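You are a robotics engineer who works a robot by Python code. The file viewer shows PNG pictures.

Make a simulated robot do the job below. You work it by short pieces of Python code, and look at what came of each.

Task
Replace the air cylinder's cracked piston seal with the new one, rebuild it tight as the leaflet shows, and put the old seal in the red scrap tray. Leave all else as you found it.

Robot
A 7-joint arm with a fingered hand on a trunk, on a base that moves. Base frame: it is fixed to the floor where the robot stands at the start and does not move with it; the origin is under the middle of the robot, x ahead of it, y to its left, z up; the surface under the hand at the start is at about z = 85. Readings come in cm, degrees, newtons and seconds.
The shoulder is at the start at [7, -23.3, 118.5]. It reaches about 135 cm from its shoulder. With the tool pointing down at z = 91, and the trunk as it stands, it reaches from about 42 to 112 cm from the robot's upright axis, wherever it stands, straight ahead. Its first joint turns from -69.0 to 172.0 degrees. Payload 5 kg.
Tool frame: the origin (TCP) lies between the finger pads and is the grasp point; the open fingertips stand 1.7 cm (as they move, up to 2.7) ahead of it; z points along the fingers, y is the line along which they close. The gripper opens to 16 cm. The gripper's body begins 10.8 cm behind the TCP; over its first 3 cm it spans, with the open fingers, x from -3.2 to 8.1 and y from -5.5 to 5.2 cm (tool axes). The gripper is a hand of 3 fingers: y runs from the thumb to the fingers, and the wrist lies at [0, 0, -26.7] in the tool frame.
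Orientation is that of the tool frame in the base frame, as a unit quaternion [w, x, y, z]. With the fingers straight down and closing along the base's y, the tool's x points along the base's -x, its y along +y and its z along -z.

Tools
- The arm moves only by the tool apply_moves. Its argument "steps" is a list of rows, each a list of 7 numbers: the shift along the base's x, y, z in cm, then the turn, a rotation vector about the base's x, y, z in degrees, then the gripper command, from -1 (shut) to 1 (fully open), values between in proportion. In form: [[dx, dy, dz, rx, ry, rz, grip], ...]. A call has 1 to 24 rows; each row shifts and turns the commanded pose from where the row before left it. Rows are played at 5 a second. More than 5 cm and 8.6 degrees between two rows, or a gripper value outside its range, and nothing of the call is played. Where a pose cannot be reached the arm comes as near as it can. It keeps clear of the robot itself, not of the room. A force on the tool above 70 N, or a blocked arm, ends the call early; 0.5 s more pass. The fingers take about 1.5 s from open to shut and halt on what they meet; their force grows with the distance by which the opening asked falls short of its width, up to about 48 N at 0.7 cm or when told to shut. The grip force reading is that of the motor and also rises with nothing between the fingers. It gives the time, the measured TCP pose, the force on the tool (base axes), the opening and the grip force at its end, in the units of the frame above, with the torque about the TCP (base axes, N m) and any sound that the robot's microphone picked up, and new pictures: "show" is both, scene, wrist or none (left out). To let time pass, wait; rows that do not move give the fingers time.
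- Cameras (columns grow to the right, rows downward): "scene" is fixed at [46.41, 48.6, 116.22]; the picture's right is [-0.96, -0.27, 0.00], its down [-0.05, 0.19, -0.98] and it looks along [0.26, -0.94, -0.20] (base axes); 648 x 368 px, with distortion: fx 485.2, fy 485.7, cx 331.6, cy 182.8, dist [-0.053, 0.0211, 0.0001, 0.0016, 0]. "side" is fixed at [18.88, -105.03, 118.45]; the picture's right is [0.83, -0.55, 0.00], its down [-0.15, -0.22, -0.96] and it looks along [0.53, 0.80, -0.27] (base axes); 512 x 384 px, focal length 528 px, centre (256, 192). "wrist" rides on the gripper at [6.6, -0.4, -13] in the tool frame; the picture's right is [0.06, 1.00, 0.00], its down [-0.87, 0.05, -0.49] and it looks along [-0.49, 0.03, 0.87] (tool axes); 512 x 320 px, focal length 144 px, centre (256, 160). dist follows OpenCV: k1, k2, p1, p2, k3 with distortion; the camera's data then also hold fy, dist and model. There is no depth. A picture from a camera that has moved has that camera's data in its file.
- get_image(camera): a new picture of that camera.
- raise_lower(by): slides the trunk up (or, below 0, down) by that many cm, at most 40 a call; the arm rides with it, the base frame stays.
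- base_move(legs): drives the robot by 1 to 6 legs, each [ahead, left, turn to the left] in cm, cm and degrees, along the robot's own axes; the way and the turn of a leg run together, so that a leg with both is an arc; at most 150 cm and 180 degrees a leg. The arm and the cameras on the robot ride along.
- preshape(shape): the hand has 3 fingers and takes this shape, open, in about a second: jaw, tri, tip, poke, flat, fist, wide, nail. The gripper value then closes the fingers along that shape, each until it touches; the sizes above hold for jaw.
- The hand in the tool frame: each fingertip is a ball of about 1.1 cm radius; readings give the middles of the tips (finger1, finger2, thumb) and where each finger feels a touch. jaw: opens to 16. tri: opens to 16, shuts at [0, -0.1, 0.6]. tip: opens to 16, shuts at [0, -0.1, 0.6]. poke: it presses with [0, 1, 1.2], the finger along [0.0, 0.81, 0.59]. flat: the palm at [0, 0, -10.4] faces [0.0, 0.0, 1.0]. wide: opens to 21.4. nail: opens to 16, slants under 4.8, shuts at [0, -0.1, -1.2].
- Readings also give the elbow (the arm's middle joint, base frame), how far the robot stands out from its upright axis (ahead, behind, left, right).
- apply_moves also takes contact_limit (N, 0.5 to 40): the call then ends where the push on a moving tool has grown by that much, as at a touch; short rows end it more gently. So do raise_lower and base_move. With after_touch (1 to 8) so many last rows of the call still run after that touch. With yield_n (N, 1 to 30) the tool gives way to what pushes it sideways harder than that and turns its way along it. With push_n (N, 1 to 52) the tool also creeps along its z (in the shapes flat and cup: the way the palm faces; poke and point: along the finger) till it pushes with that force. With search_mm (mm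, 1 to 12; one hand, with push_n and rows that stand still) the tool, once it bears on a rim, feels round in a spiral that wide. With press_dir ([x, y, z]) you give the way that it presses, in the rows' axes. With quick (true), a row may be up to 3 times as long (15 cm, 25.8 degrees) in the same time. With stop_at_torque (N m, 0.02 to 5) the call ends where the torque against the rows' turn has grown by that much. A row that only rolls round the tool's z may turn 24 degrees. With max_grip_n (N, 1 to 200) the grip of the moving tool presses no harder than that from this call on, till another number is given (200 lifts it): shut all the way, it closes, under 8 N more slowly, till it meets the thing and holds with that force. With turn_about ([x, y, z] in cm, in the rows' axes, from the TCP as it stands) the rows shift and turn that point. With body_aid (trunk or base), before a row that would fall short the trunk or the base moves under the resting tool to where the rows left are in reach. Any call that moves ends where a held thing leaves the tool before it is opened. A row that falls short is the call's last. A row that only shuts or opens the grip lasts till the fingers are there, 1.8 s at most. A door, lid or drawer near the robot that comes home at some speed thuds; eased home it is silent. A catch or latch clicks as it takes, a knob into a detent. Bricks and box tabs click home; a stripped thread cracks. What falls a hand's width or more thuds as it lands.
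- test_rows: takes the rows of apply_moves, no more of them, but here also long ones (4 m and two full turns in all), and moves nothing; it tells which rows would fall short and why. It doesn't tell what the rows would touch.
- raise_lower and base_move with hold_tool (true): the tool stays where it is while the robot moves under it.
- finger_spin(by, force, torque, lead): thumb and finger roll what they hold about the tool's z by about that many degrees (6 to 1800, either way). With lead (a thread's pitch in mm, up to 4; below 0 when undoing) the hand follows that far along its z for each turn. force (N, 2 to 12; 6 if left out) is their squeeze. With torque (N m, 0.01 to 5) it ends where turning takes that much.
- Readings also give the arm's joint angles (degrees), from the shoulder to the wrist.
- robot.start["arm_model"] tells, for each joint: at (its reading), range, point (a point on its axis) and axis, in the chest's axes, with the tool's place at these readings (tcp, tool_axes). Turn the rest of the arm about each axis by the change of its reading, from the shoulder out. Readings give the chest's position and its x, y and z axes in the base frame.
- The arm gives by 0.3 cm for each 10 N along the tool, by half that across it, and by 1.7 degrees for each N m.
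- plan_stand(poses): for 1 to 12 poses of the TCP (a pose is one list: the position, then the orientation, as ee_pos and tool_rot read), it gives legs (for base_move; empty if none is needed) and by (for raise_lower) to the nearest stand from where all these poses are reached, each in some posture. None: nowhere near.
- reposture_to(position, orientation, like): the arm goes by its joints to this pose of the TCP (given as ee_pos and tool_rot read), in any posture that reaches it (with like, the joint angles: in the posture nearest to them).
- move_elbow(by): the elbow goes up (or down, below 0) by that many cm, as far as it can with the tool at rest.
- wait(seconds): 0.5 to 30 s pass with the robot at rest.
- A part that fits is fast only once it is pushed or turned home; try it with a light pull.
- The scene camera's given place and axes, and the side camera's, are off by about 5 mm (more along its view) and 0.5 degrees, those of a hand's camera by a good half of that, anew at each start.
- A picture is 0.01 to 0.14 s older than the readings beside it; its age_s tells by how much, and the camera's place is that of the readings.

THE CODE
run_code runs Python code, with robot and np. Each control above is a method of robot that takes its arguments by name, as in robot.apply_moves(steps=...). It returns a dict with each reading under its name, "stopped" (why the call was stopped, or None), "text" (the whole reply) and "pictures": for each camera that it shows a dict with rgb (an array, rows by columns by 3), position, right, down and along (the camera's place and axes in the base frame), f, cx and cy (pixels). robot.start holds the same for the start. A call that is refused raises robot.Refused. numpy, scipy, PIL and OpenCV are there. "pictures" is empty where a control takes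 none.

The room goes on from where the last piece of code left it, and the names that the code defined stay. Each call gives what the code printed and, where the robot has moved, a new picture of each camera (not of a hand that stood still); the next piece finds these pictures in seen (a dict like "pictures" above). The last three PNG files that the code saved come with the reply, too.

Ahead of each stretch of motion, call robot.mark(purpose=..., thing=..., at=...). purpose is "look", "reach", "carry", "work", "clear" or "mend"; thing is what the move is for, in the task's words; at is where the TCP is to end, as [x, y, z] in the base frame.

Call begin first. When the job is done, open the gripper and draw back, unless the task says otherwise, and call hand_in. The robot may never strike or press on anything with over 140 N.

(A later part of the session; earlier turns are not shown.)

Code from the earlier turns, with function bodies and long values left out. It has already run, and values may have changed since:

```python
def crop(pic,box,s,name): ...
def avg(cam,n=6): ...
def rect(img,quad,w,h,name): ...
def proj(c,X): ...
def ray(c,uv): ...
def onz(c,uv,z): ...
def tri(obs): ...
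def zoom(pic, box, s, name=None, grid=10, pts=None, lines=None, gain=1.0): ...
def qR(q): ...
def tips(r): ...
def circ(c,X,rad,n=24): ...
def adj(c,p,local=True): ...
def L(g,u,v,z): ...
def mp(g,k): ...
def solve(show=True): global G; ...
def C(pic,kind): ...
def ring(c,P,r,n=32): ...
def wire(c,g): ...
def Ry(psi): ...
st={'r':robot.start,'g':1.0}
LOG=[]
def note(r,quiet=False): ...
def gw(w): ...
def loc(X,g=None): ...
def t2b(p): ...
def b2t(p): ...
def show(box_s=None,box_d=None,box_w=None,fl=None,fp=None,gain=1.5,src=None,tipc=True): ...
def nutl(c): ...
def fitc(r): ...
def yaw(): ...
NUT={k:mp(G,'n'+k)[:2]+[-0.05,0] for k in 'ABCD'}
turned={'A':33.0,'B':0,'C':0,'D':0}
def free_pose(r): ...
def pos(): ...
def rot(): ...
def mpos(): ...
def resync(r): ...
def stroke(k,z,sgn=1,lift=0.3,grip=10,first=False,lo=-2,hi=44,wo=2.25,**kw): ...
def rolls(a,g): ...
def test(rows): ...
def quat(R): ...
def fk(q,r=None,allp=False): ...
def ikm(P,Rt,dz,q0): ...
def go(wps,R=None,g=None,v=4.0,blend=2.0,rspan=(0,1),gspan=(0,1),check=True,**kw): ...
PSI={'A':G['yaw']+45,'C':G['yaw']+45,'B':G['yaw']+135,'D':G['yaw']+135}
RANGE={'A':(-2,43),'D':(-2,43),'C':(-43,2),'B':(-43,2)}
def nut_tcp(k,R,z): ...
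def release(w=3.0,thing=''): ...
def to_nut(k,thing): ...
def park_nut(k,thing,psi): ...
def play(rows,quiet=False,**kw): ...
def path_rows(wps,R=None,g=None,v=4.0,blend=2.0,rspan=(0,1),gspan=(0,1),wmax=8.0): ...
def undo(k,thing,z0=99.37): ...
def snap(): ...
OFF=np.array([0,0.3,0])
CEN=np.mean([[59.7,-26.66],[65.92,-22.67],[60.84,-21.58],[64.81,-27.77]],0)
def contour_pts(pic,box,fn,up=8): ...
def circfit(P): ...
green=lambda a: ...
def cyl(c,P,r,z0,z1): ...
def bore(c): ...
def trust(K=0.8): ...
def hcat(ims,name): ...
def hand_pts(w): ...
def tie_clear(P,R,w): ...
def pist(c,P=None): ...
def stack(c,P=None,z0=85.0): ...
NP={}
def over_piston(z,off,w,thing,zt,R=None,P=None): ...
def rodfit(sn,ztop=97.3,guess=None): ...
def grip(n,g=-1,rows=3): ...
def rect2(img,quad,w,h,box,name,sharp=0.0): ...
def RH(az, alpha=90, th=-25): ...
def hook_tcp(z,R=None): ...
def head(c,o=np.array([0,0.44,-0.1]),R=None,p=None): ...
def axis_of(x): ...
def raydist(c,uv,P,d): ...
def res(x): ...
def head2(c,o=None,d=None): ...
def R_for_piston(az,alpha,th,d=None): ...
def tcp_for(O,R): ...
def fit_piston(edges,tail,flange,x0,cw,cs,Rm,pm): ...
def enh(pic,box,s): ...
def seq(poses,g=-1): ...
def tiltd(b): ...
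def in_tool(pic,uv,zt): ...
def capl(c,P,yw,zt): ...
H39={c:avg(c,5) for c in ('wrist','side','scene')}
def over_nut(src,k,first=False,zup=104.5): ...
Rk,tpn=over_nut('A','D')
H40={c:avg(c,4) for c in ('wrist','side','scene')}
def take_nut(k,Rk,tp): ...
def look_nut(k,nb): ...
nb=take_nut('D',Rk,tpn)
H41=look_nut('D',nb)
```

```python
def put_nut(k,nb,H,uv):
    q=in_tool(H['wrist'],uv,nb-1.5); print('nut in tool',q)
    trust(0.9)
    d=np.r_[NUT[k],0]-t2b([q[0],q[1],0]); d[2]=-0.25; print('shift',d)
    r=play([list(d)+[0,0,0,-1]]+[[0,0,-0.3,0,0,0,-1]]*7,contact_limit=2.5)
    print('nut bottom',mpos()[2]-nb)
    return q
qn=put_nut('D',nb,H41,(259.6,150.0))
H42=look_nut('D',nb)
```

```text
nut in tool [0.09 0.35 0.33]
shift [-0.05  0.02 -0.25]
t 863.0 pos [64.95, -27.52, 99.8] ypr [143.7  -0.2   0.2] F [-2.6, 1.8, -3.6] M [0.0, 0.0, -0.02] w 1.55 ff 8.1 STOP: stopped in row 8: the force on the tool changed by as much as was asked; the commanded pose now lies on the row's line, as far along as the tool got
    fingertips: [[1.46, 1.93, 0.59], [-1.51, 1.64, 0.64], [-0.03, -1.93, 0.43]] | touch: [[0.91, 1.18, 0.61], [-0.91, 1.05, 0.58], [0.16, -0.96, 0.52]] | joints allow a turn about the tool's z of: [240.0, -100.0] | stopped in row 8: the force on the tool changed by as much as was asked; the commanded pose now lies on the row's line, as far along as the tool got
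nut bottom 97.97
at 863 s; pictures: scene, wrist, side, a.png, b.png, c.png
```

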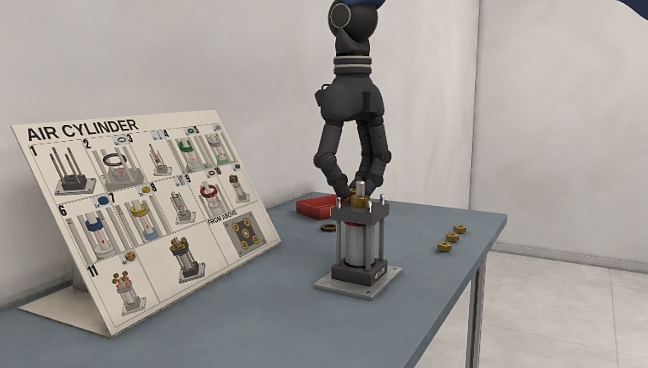

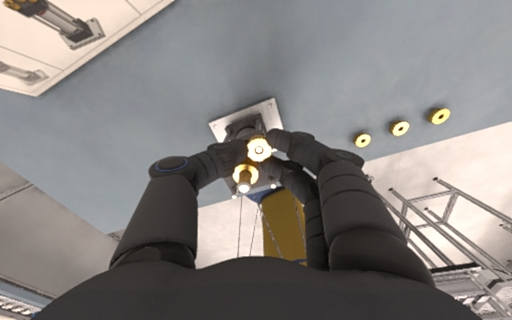

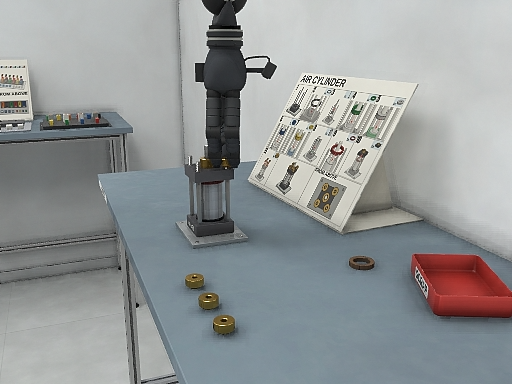

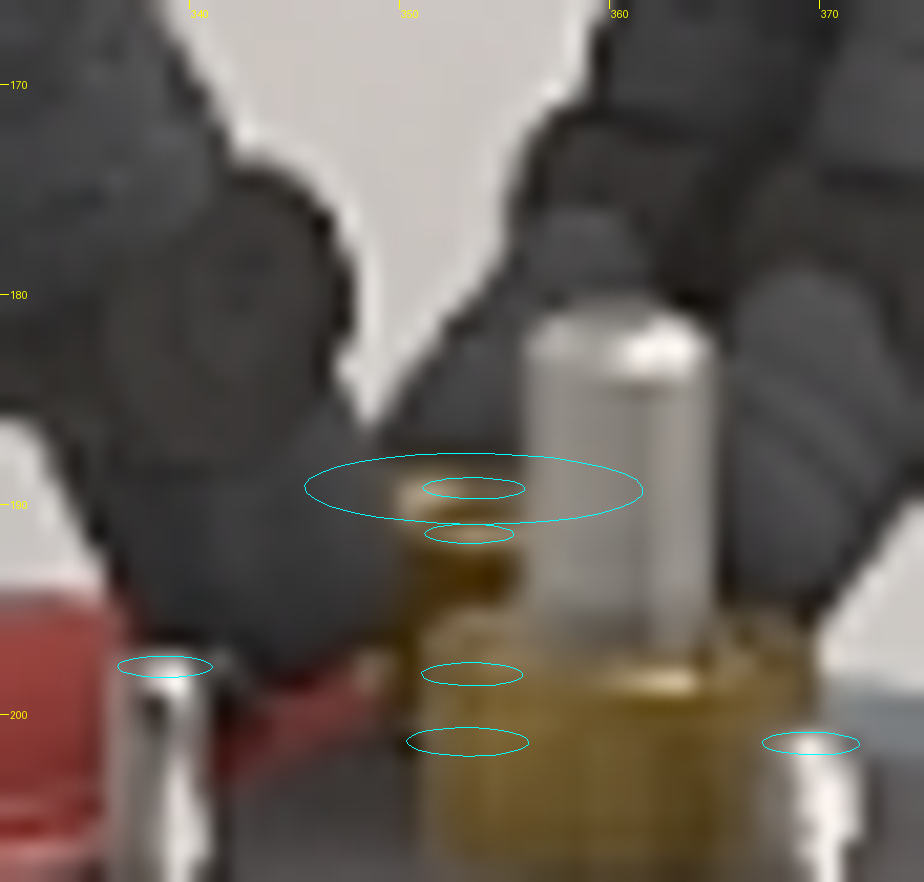

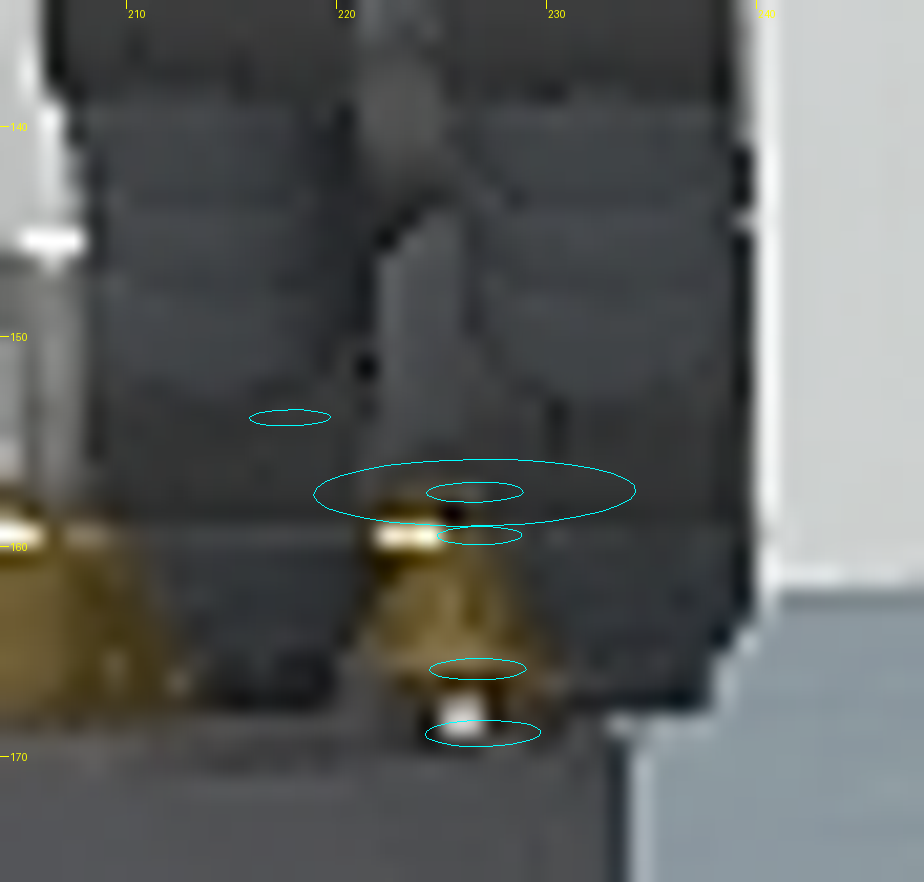

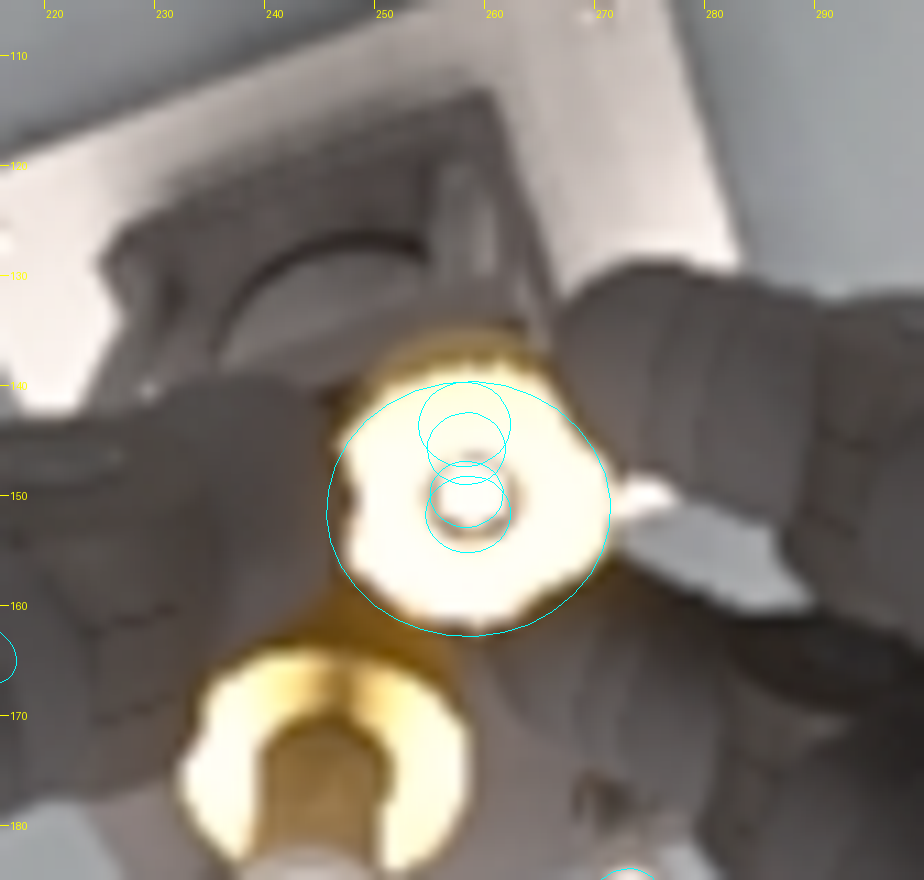

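```python
import inspect
print(pos(),mpos(),yaw(),st, turned)
```

```text
[ 64.99 -27.55  99.91] [ 64.95 -27.52  99.8 ] 143.74608827915364 {'r': {'stopped': "stopped in row 8: the force on the tool changed by as much as was asked; the commanded pose now lies on the row's line, as far along as the tool got", 'text': "time: 863.0\nee_pos: [64.95, -27.52, 99.8]\ntool_rot: [0.001, 0.95, -0.311, -0.002]\nforce: [-2.6, 1.8, -3.6]\ntorque: [0.0, 0.0, -0.02]\ngripper_width: 1.55\nfinger_force: 8.1\nshape: tip\nfingertips: [[1.46, 1.93, 0.59], [-1.51, 1.64, 0.64], [-0.03, -1.93, 0.43]]\ntouch: [[0.91, 1.18, 0.61], [-0.91, 1.05, 0.58], [0.16, -0.96, 0.52]]\njoint angles: [-39.6, 139.6, 43.1, 121.3, -63.0, 25.9, -72.2]\nelbow: [37.19, -57.98, 151.46]\njoints allow a turn about the tool's z of: [240.0, -100.0]\ntrunk travel left (down, up): [-57.6, 36.4]\nrobot x, y, heading: [-0.01, 0.06, -0.2]\nstands out: [73.0, 28.0, 28.0, 68.1]\nchest position: [0.39, -0.53, 118.55]\nchest axes: [[1.0, 0.0001, -0.0038], [-0.0001, 1.0, 0.0041], [0.0038, -0.0041, 1.0]]\nstopped in row 8: the force on the tool changed by as much as was asked; the commanded pose now lies on the row's line, as far along as the tool got", 'time': 863.0, 'ee_pos': [64.95, -27.52, 99.8], 'tool_rot': [0.001, 0.95, -0.311, -0.002], 'force': [-2.6, 1.8, -3.6], 'torque': [0.0, 0.0, -0.02], 'gripper_width': 1.55, 'finger_force': 8.1, 'shape': 'tip', 'fingertips': [[1.46, 1.93, 0.59], [-1.51, 1.64, 0.64], [-0.03, -1.93, 0.43]], 'touch': [[0.91, 1.18, 0.61], [-0.91, 1.05, 0.58], [0.16, -0.96, 0.52]], 'joint angles': [-39.6, 139.6, 43.1, 121.3, -63.0, 25.9, -72.2], 'elbow': [37.19, -57.98, 151.46], "joints allow a turn about the tool's z of": [240.0, -100.0], 'trunk travel left (down, up)': [-57.6, 36.4], 'robot x, y, heading':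 [-0.01, 0.06, -0.2], 'stands out': [73.0, 28.0, 28.0, 68.1], 'chest position': [0.39, -0.53, 118.55], 'chest axes': [[1.0, 0.0001, -0.0038], [-0.0001, 1.0, 0.0041], [0.0038, -0.0041, 1.0]], 'stopped in row 8': "the force on the tool changed by as much as was asked; the commanded pose now lies on the row's line, as far along as the tool got", 'pictures': {}}, 'g': -1.0, 'p': array([ 64.99, -27.55,  99.91]), 'R': array([[ 0.81, -0.59, -0.  ],
       [-0.59, -0.81, -0.  ],
       [-0.  ,  0.  , -1.  ]]), 'var': 0.0064} {'A': np.float64(1243.072888212509), 'B': np.float64(1372.6311017218368), 'C': np.float64(1327.642719109958), 'D': np.float64(1747.314617372774)}
at 863 s; pictures: none, as the robot has not moved
```

```python
H=look_nut('D',nb)
print(t2b(OFF),NUT['D'])
```

```text
[ 64.81 -27.79  99.91] [ 64.81 -27.77]
at 863 s; pictures: a.png, b.png, c.png
```

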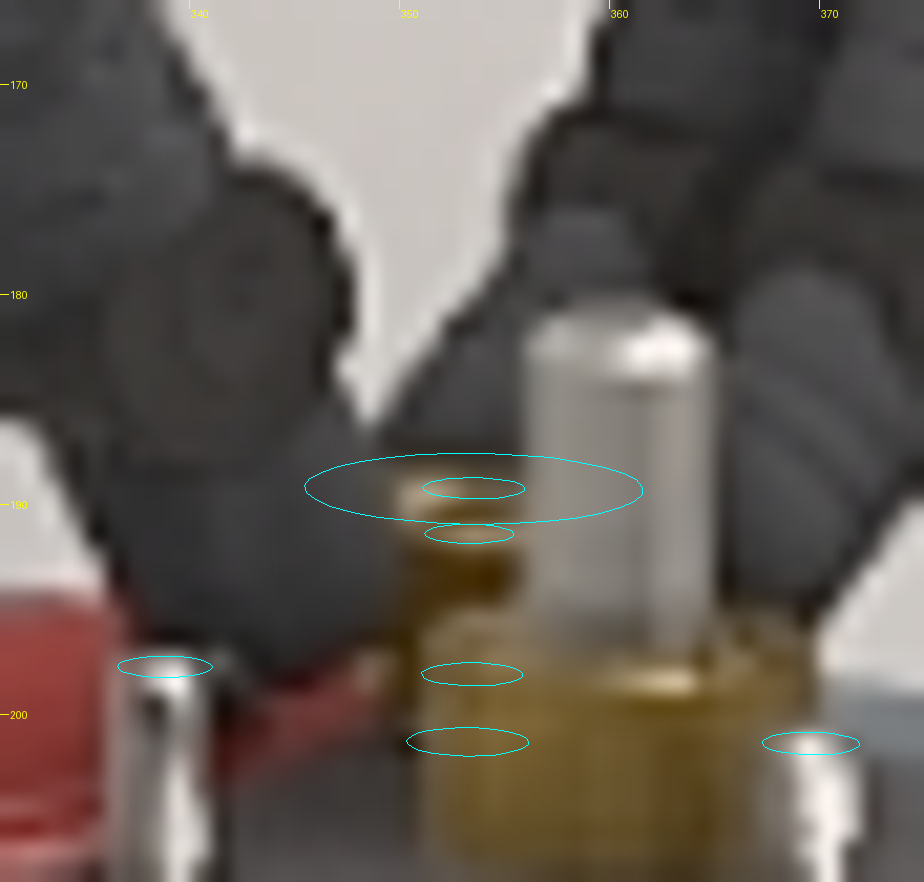

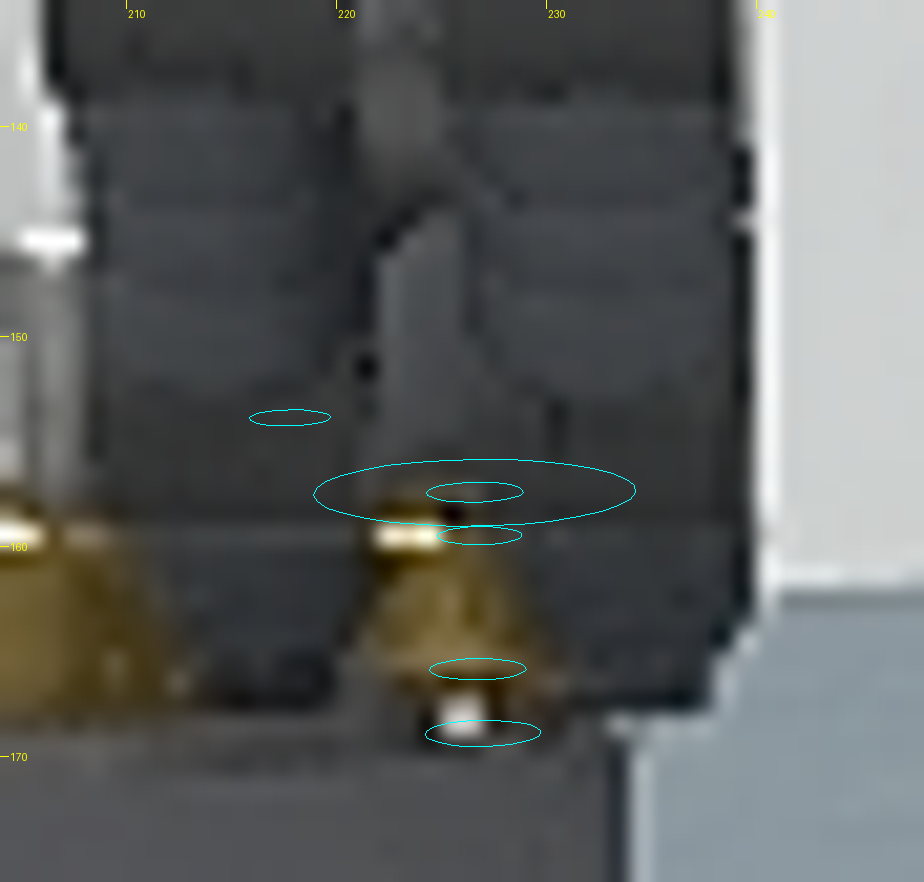

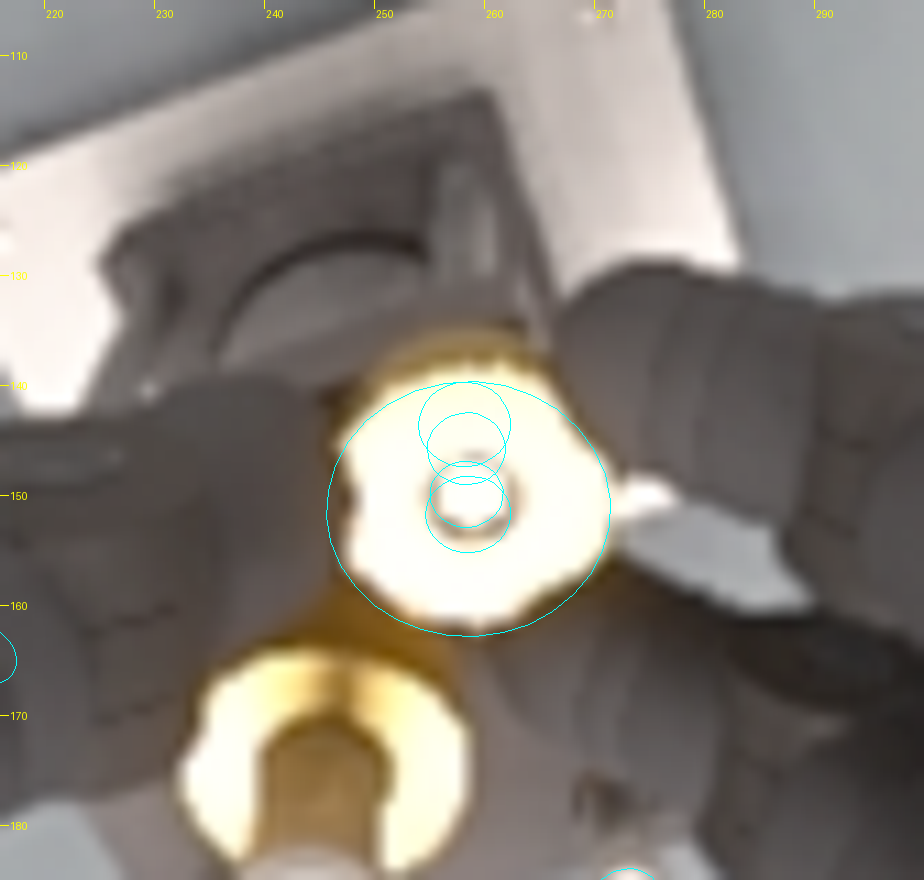

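```python
turned0=dict(turned)
for k in turned: turned[k]=0.0
robot.mark(purpose='work',thing='brass nut on tie rod',at=[64.95,-27.52,99.4])
r=stroke('D',99.7,sgn=-1,lift=-0.12,grip=8,first=True,lo=-3,hi=45,wo=2.55,stop_at_torque=0.2)
print(r['text'])
```

```text
D t 864.2 turned -24 c [ 64.81 -27.77  99.77] yaw -3.1 F [-1.2, 2.2, -1.1] Mz 0.04 w 1.55 ff 8.3 tz [0.68, 0.58, 0.46]  
time: 864.2
ee_pos: [65.05, -27.57, 99.72]
tool_rot: [0.0, 0.864, -0.504, -0.002]
force: [-1.2, 2.2, -1.1]
torque: [0.01, 0.0, 0.04]
gripper_width: 1.55
finger_force: 8.3
shape: tip
fingertips: [[1.53, 1.73, 0.58], [-1.51, 1.64, 0.64], [-0.04, -2.05, 0.45]]
touch: [[0.97, 1.22, 0.68], [-1.26, 1.16, 0.58], [0.28, -0.99, 0.46]]
joint angles: [-40.6, 138.8, 44.6, 121.0, -64.4, 25.5, -48.4]
elbow: [37.67, -58.35, 150.31]
joints allow a turn about the tool's z of: [220.0, -120.0]
trunk travel left (down, up): [-57.6, 36.4]
robot x, y, heading: [-0.01, 0.06, -0.2]
stands out: [72.2, 28.0, 28.0, 68.7]
chest position: [0.53, -0.36, 118.56]
chest axes: [[1.0, 0.0001, -0.0038], [-0.0001, 1.0, 0.0041], [0.0038, -0.0041, 1.0]]
at 864 s; pictures: scene, wrist, side
```

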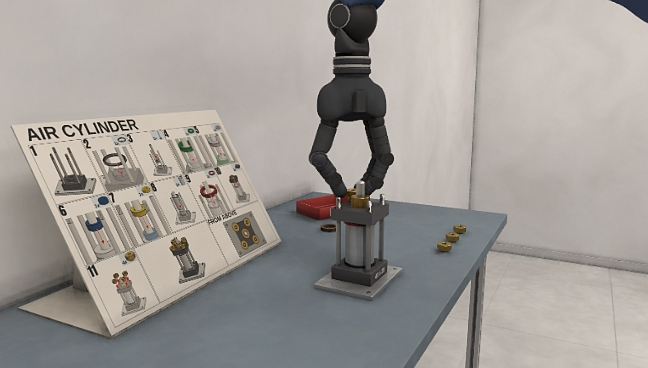

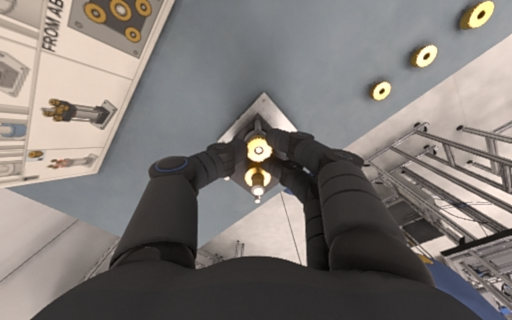

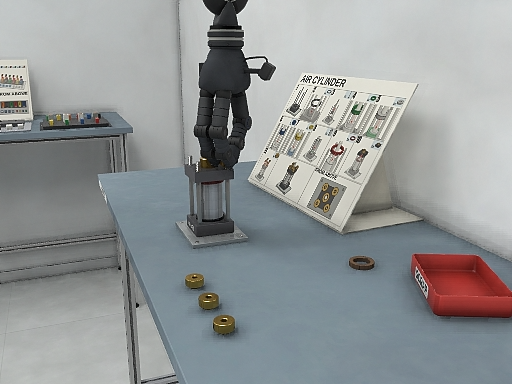

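```python
for i in range(3):
    r=stroke('D',99.62,sgn=-1,lift=-0.08,grip=8,lo=-3,hi=45,wo=2.6,stop_at_torque=0.2)
    if 'heard' in r['text']: print(r['text'])
    if r['stopped']: break
H=look_nut('D',nb)
```

```text
D t 868.0 turned -72 c [ 64.86 -27.8   99.54] yaw -3.0 F [-1.1, 3.1, 0.3] Mz 0.03 w 1.49 ff 7.6 tz [0.61, 0.58, 0.52]  
D t 872.1 turned -120 c [ 64.76 -27.76  99.51] yaw -3.1 F [1.5, -1.0, 0.8] Mz 0.06 w 1.77 ff 5.7 tz [0.58, 0.52, 0.46]  
D t 876.4 turned -168 c [ 64.83 -27.77  99.54] yaw -3.0 F [0.5, 0.7, 0.3] Mz 0.05 w 1.62 ff 8.2 tz [0.57, 0.56, 0.48]
at 876 s; pictures: scene, wrist, side, a.png, b.png, c.png
```

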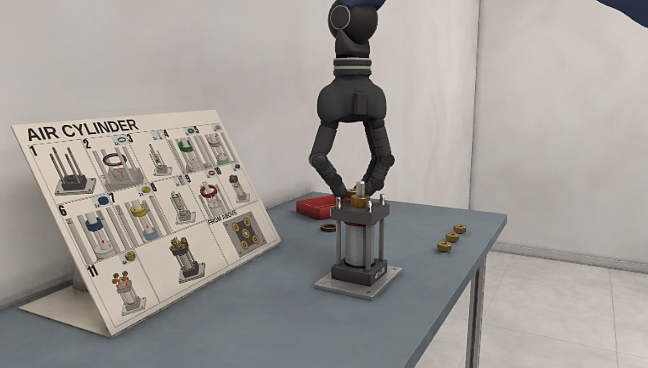

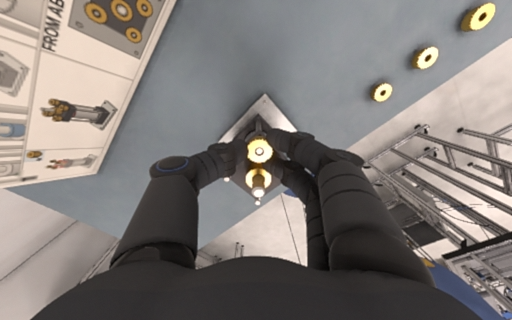

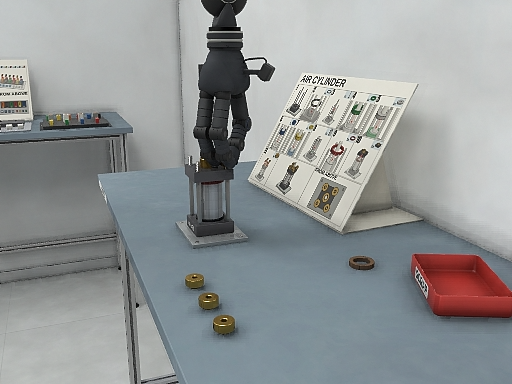

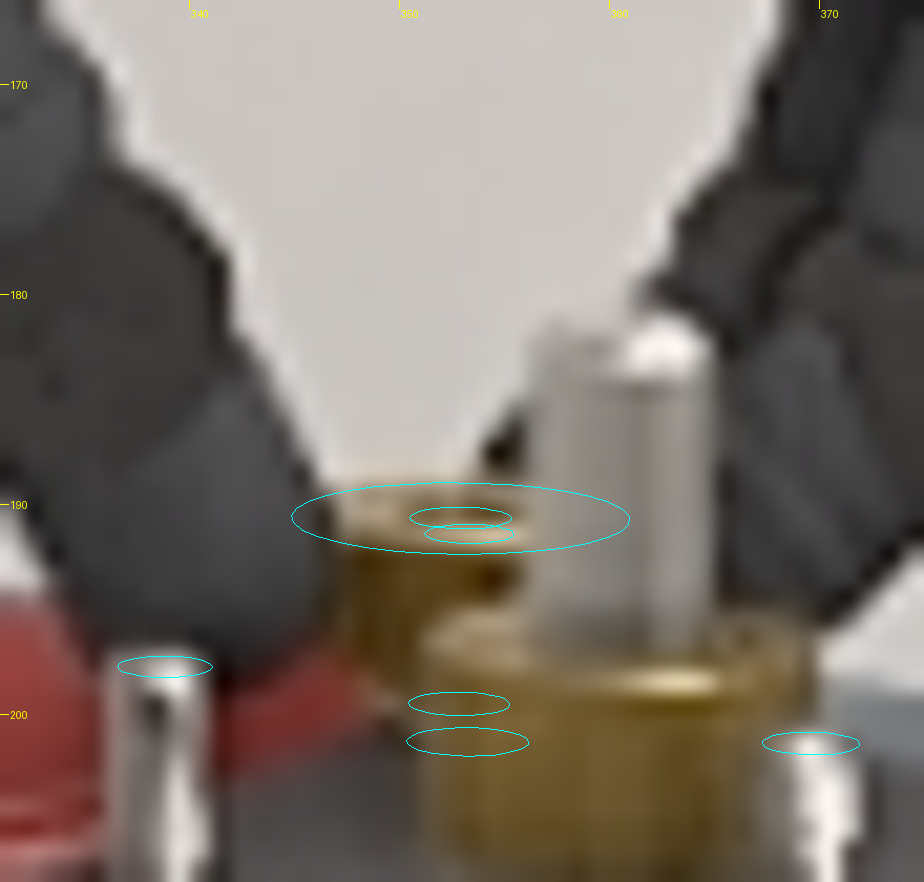

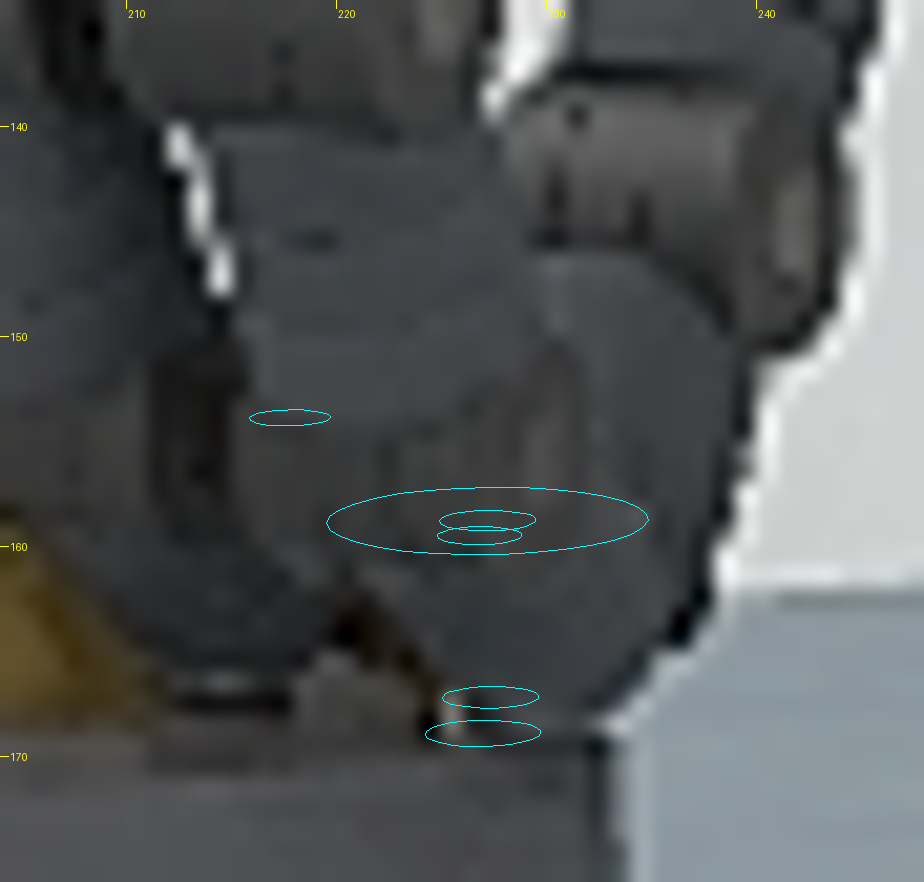

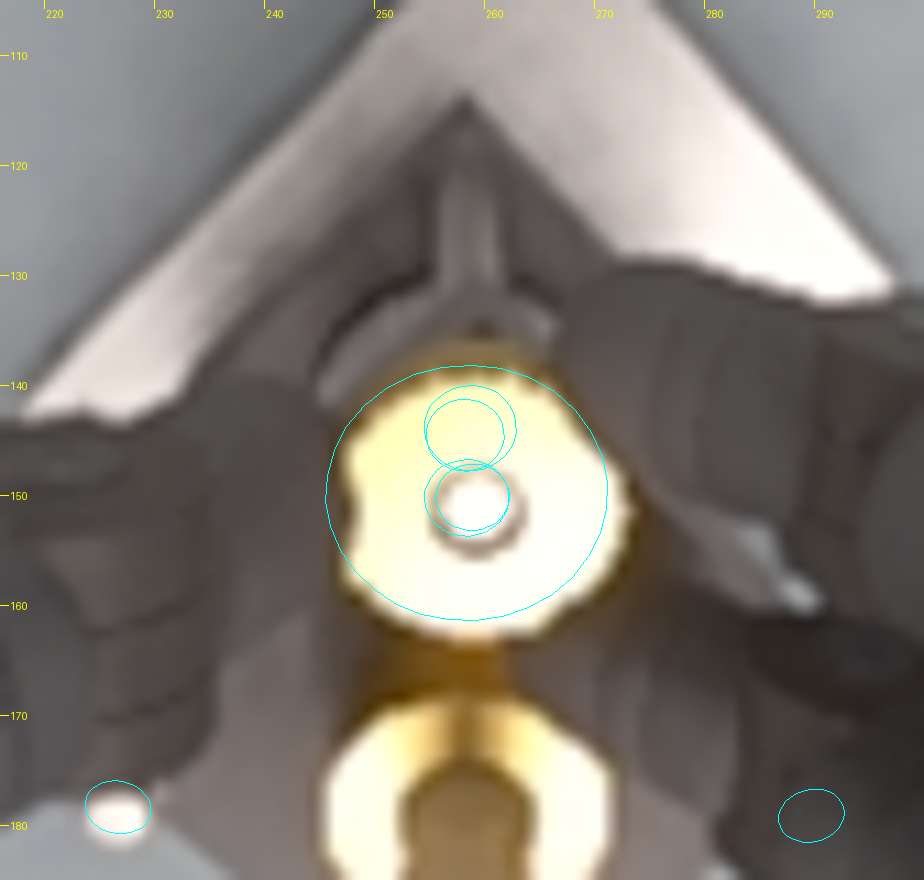

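```python
HS={'D':[(turned['D'],H['scene'])]}
def run_down(k,n,z0,z1,lift=-0.03,grip_=8,wo=2.6,tq=0.2):
    lo,hi=RANGE[k]
    for i in range(n):
        r=stroke(k,z0+(z1-z0)*i/max(1,n-1),sgn=-1,lift=lift,grip=grip_,lo=lo,hi=hi,wo=wo,stop_at_torque=tq)
        if 'heard' in r['text']: print([l for l in r['text'].split('\n') if 'heard' in l])
        if r['stopped'] or r['torque'][2]>0.13: break
    return r
def cmp(k,name='a.png',cam='scene'):
    from PIL import Image, ImageDraw
    ims=[]
    for t,p in HS[k][-4:]:
        u=proj(C(p,'s'),np.r_[NUT[k],98.8])[0].astype(int)
        a=np.clip(p['rgb'][u[1]-14:u[1]+14,u[0]-13:u[0]+13].astype(float)*1.4,0,255).astype(np.uint8)
        im=Image.fromarray(a).resize((26*13,28*13),Image.BICUBIC); d=ImageDraw.Draw(im); d.text((3,3),'%.0f'%t,fill=(255,0,0))
        for z in (98.9,):
            q=(ring(C(p,'s'),np.r_[NUT[k],z],1.33)-(u-[13,14])+0.5)*13
            d.line([tuple(x) for x in q],fill=(0,255,255))
        ims.append(np.array(im))
    Image.fromarray(np.hstack(ims)).save(name)
r=run_down('D',8,99.58,99.48)
HS['D'].append((turned['D'],avg('scene',5))); cmp('D')
```

```text
D t 880.1 turned -216 c [ 64.81 -27.79  99.56] yaw -3.0 F [1.8, 0.3, -0.4] Mz 0.05 w 1.56 ff 5.4 tz [0.59, 0.56, 0.55]  
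D t 883.9 turned -264 c [ 64.8  -27.74  99.54] yaw -3.0 F [0.3, 1.6, 0.3] Mz 0.08 w 1.36 ff 8.2 tz [0.66, 0.6, 0.39]  
D t 888.2 turned -312 c [ 64.8  -27.76  99.54] yaw -3.1 F [1.5, -0.2, -0.1] Mz -0.01 w 1.49 ff 7.0 tz [0.5, 0.48, 0.35]  
D t 892.1 turned -360 c [ 64.79 -27.75  99.48] yaw -3.0 F [2.1, 1.4, -0.6] Mz 0.07 w 1.42 ff 8.6 tz [0.52, 0.58, 0.49]  
D t 896.0 turned -408 c [ 64.81 -27.77  99.5 ] yaw -3.1 F [1.6, 2.2, -0.1] Mz 0.03 w 1.25 ff 7.9 tz [0.55, 0.56, 0.46]  
D t 900.5 turned -456 c [ 64.8  -27.78  99.49] yaw -3.0 F [1.5, 1.8, 0.5] Mz 0.0 w 1.54 ff 5.8 tz [0.62, 0.56, 0.43]  
D t 904.2 turned -504 c [ 64.78 -27.74  99.46] yaw -3.0 F [1.4, 2.8, 0.9] Mz 0.01 w 1.4 ff 8.1 tz [0.51, 0.44, 0.42]  
D t 907.8 turned -552 c [ 64.78 -27.76  99.41] yaw -3.0 F [0.1, 1.5, 0.0] Mz 0.08 w 1.52 ff 8.2 tz [0.52, 0.59, 0.47]
at 908 s; pictures: scene, wrist, side, a.png
```

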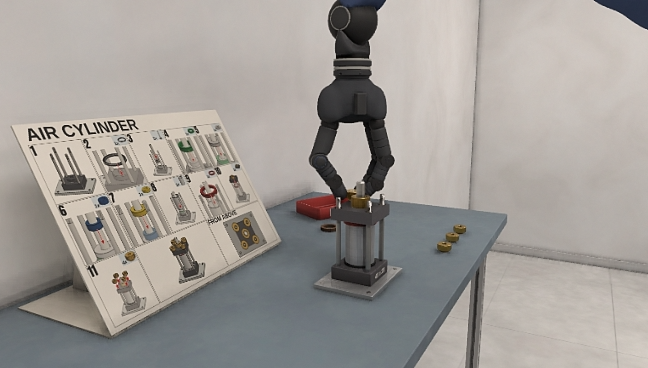

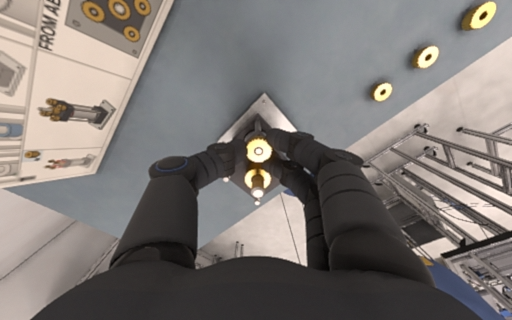

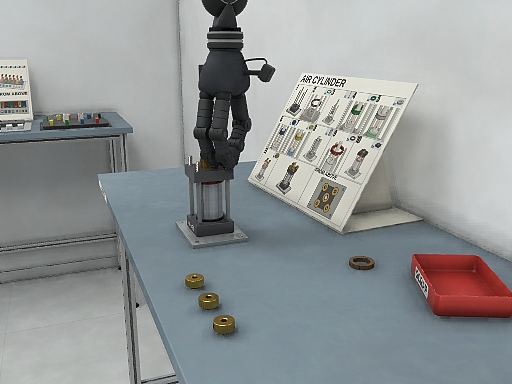

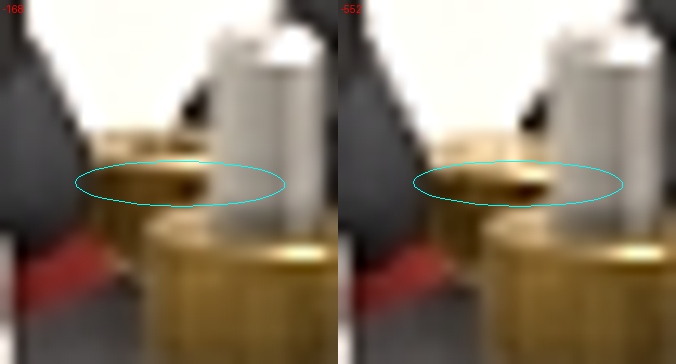

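```python
r=run_down('D',9,99.47,99.42)
HS['D'].append((turned['D'],avg('scene',5))); cmp('D')
```

```text
D t 915.8 turned -600 c [ 64.83 -27.82  99.5 ] yaw -2.9 F [14.9, -9.3, 1.7] Mz 0.06 w 0.68 ff 8.2 tz [0.94, 0.61, 0.64]  
D t 921.3 turned -648 c [ 64.81 -27.75  99.46] yaw -3.1 F [0.8, 3.3, 1.0] Mz 0.02 w 1.37 ff 8.3 tz [0.46, 0.47, 0.38]  
D t 925.6 turned -696 c [ 64.8  -27.74  99.45] yaw -3.0 F [1.3, 1.1, -0.1] Mz -0.01 w 1.42 ff 5.2 tz [0.54, 0.51, 0.4]  
D t 929.4 turned -744 c [ 64.77 -27.78  99.38] yaw -3.1 F [3.1, 3.1, 1.6] Mz 0.01 w 1.5 ff 8.0 tz [0.54, 0.53, 0.45]  
D t 934.1 turned -792 c [ 64.78 -27.77  99.4 ] yaw -3.0 F [2.4, 1.4, 0.6] Mz 0.0 w 1.34 ff 8.2 tz [0.48, 0.51, 0.38]  
D t 938.0 turned -840 c [ 64.78 -27.77  99.39] yaw -3.0 F [1.7, -2.4, -0.9] Mz 0.05 w 1.74 ff 7.4 tz [0.61, 0.65, 0.45]  
D t 942.2 turned -888 c [ 64.8  -27.78  99.39] yaw -3.1 F [0.8, 2.4, -0.1] Mz 0.05 w 1.71 ff 7.7 tz [0.69, 0.58, 0.51]  
D t 946.1 turned -936 c [ 64.8  -27.79  99.42] yaw -3.0 F [1.7, -1.6, 0.4] Mz -0.01 w 1.55 ff 8.0 tz [0.6, 0.62, 0.51]  
D t 950.2 turned -984 c [ 64.81 -27.74  99.4 ] yaw -3.0 F [1.4, -1.8, 0.3] Mz 0.01 w 1.38 ff 5.5 tz [0.5, 0.5, 0.46]
at 950 s; pictures: scene, wrist, side, a.png
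```

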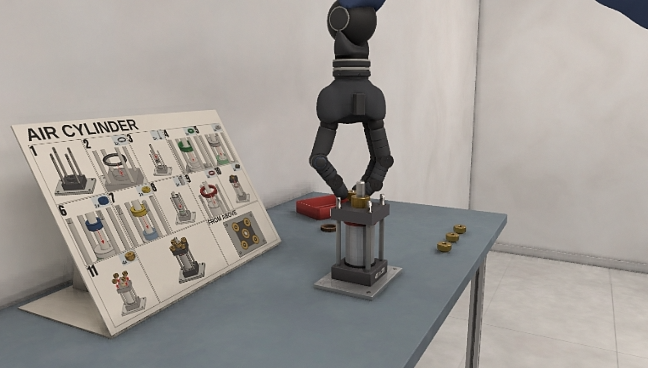

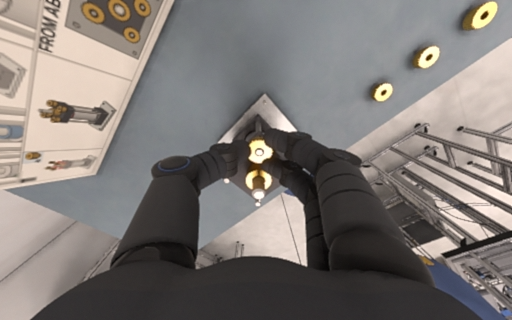

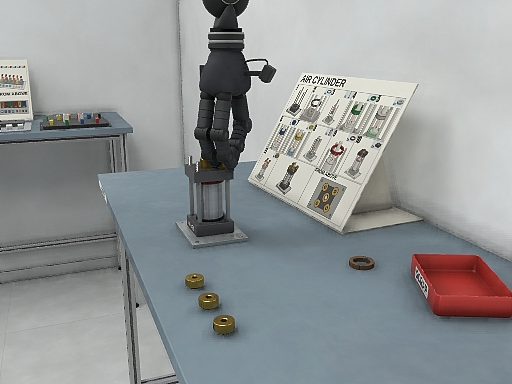

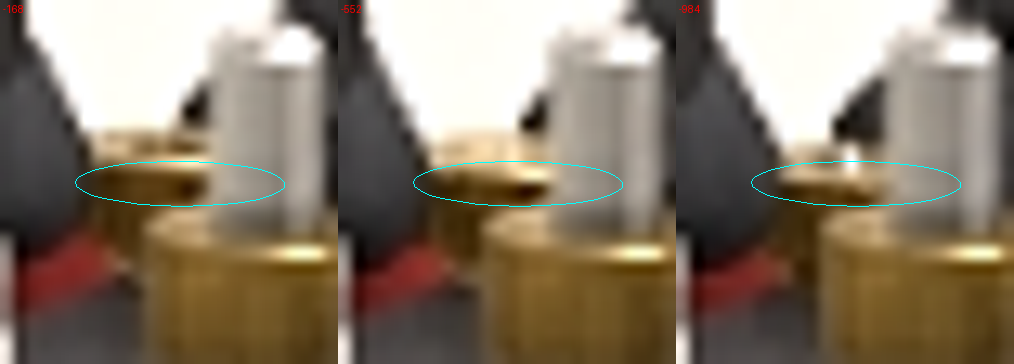

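```python
for l in LOG[-10:]:
    print(l['time'],l['ee_pos'],l['force'],l['torque'],l['fingertips'],l['touch'],[k for k in l if k not in LOG[-1]])
H=look_nut('D',nb)
a=HS['D'][0][1]['rgb'].astype(float); b=H['scene']['rgb'].astype(float)
import cv2
print(cv2.phaseCorrelate(a[225:305,305:410].mean(2),b[225:305,305:410].mean(2)))
```

```text
907.8 [64.97, -27.58, 99.28] [0.1, 1.5, 0.0] [-0.02, 0.0, 0.08] [[1.51, 1.9, 0.61], [-1.52, 1.6, 0.64], [0.01, -2.04, 0.52]] [[1.02, 1.13, 0.52], [-1.15, 1.17, 0.59], [0.04, -0.99, 0.47]] []
915.8 [65.4, -27.97, 99.72] [14.9, -9.3, 1.7] [-0.18, -0.08, 0.06] [[1.5, 0.33, 0.27], [-1.49, 2.3, 0.58], [0.02, -1.73, 0.54]] [[0.89, 0.73, 0.94], [-0.87, 1.61, 0.61], [-0.2, -0.79, 0.64]] []
921.3 [65.11, -27.5, 99.56] [0.8, 3.3, 1.0] [0.0, 0.02, 0.02] [[1.47, 1.47, 0.55], [-1.48, 1.38, 0.5], [-0.04, -1.63, 0.38]] [[1.08, 1.12, 0.46], [-1.32, 0.95, 0.47], [0.07, -1.08, 0.38]] []
925.6 [65.06, -27.51, 99.51] [1.3, 1.1, -0.1] [0.01, -0.01, -0.01] [[1.47, 1.47, 0.55], [-1.36, 1.5, 0.5], [-0.09, -1.77, 0.41]] [[1.07, 1.1, 0.54], [-1.26, 1.05, 0.51], [0.07, -1.06, 0.4]] []
929.4 [64.99, -27.63, 99.32] [3.1, 3.1, 1.6] [-0.03, -0.03, 0.01] [[1.47, 1.47, 0.55], [-1.5, 1.39, 0.54], [-0.09, -1.77, 0.41]] [[1.09, 1.03, 0.54], [-1.77, 0.96, 0.53], [0.06, -1.01, 0.45]] []
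934.1 [65.0, -27.59, 99.37] [2.4, 1.4, 0.6] [0.0, -0.03, 0.0] [[1.47, 1.47, 0.55], [-1.5, 1.39, 0.54], [-0.02, -1.66, 0.41]] [[1.09, 1.14, 0.48], [-1.47, 1.01, 0.51], [0.11, -1.04, 0.38]] []
938.0 [64.99, -27.67, 99.32] [1.7, -2.4, -0.9] [-0.03, 0.0, 0.05] [[1.48, 1.78, 0.64], [-1.53, 1.77, 0.63], [-0.01, -2.0, 0.37]] [[0.93, 1.21, 0.61], [-1.03, 1.14, 0.65], [0.0, -0.97, 0.45]] []
942.2 [65.04, -27.64, 99.34] [0.8, 2.4, -0.1] [0.02, 0.01, 0.05] [[1.48, 1.78, 0.64], [-1.53, 1.77, 0.63], [0.07, -1.88, 0.56]] [[0.81, 1.18, 0.69], [-0.96, 1.24, 0.58], [0.07, -0.92, 0.51]] []
946.1 [65.07, -27.75, 99.48] [1.7, -1.6, 0.4] [-0.03, -0.01, -0.01] [[1.58, 1.72, 0.64], [-1.46, 1.92, 0.61], [0.07, -1.88, 0.56]] [[0.75, 1.24, 0.6], [-0.98, 1.24, 0.62], [-0.01, -0.88, 0.51]] []
950.2 [65.1, -27.53, 99.41] [1.4, -1.8, 0.3] [0.0, -0.01, 0.01] [[1.47, 1.66, 0.56], [-1.48, 1.58, 0.57], [-0.06, -1.61, 0.37]] [[0.96, 1.03, 0.5], [-1.46, 1.11, 0.5], [-0.11, -0.92, 0.46]] []
((0.022797263962111458, -0.02853902554733878), 1.0023953806042913)
at 950 s; pictures: a.png, b.png, c.png
```

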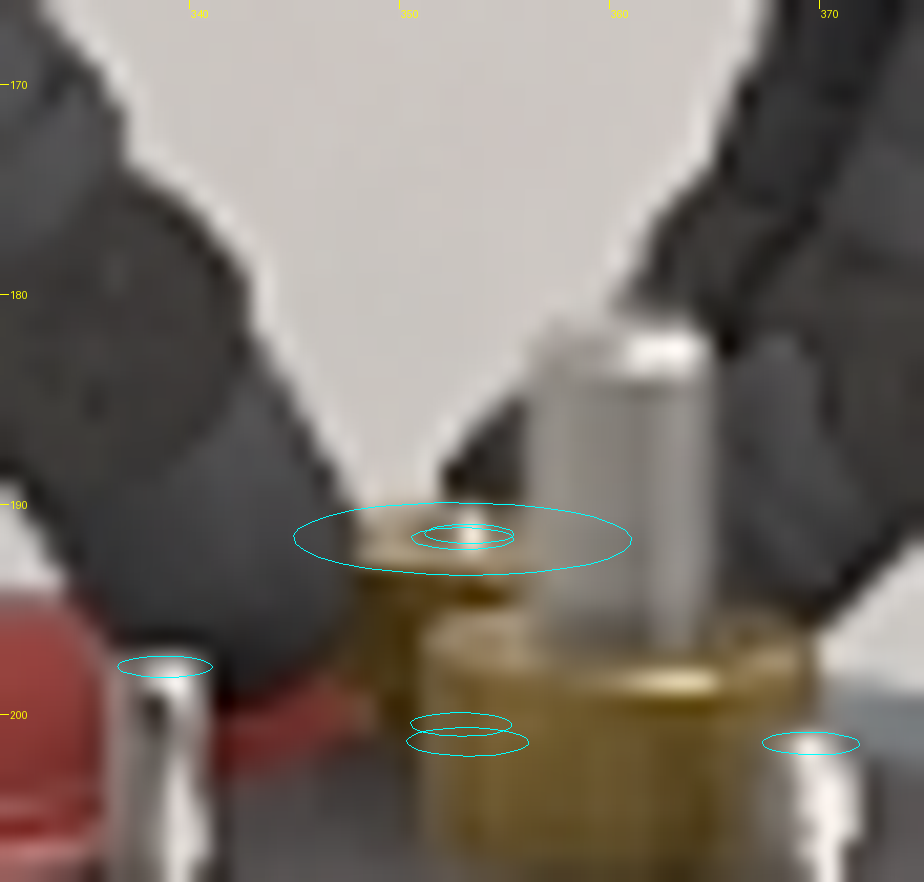

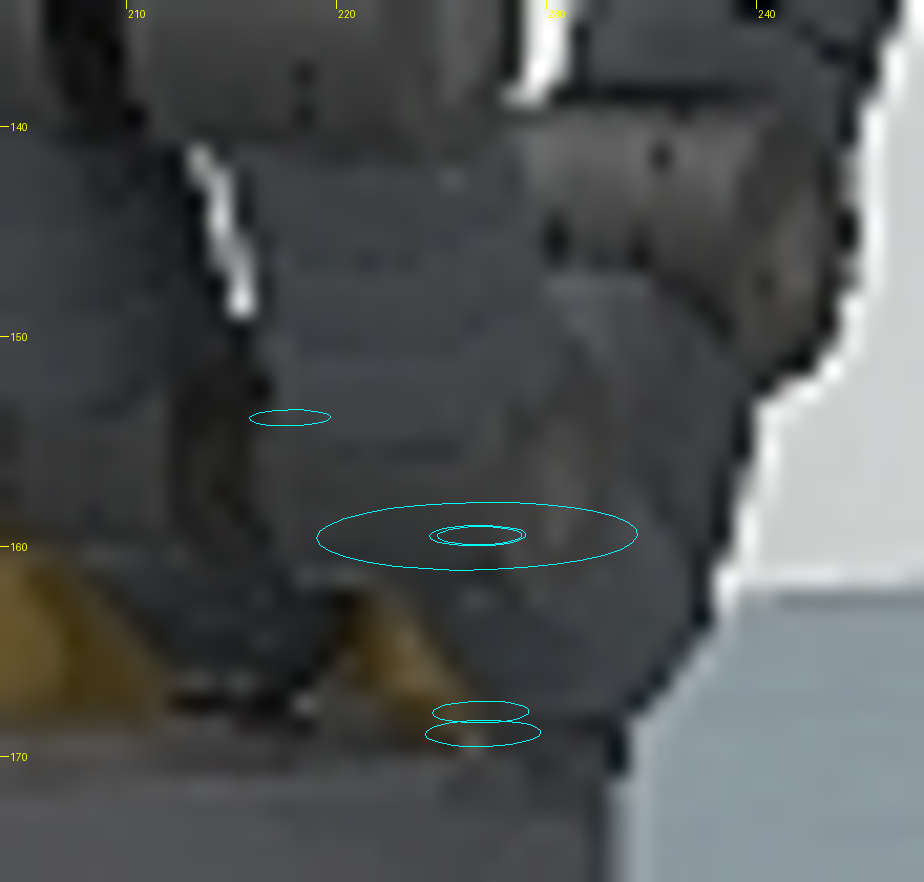

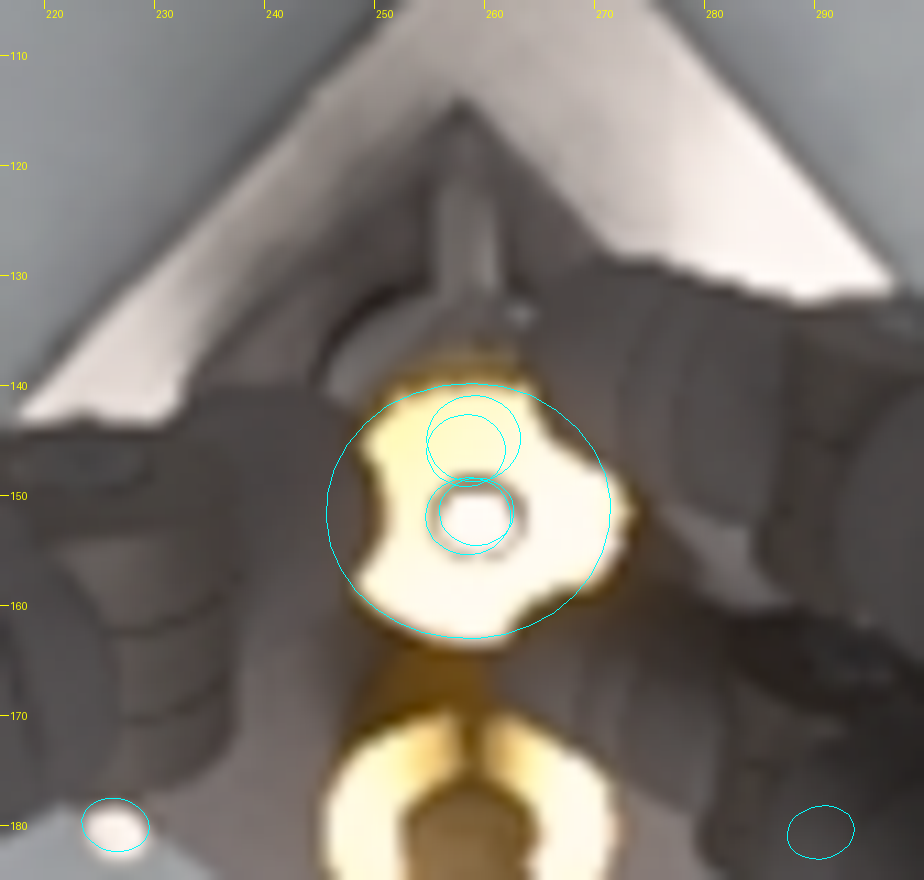

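```python
r=run_down('D',6,99.40,99.38,lift=-0.01,tq=0.15)
HS['D'].append((turned['D'],avg('scene',5))); cmp('D')
```

```text
D t 954.3 turned -1032 c [ 64.8  -27.75  99.41] yaw -3.0 F [2.1, 1.8, -0.4] Mz 0.06 w 1.53 ff 8.1 tz [0.58, 0.64, 0.46]  
D t 958.2 turned -1080 c [ 64.82 -27.77  99.41] yaw -3.0 F [0.4, 0.8, 0.9] Mz 0.04 w 1.51 ff 5.9 tz [0.58, 0.47, 0.32]  
D t 962.5 turned -1128 c [ 64.8  -27.78  99.37] yaw -3.1 F [2.5, 0.7, 0.7] Mz 0.03 w 1.15 ff 8.0 tz [0.53, 0.48, 0.37]  
D t 966.6 turned -1176 c [ 64.8  -27.77  99.31] yaw -3.0 F [2.1, -1.7, 0.8] Mz 0.06 w 1.11 ff 7.6 tz [0.6, 0.56, 0.36]  
D t 970.9 turned -1224 c [ 64.82 -27.78  99.38] yaw -3.1 F [-0.6, -2.2, -0.7] Mz 0.06 w 1.51 ff 7.5 tz [0.59, 0.89, 0.4]  
D t 975.2 turned -1272 c [ 64.8  -27.78  99.38] yaw -3.0 F [-0.3, 0.0, 0.4] Mz 0.03 w 1.47 ff 5.8 tz [0.66, 0.68, 0.55]
at 975 s; pictures: scene, wrist, side, a.png
```

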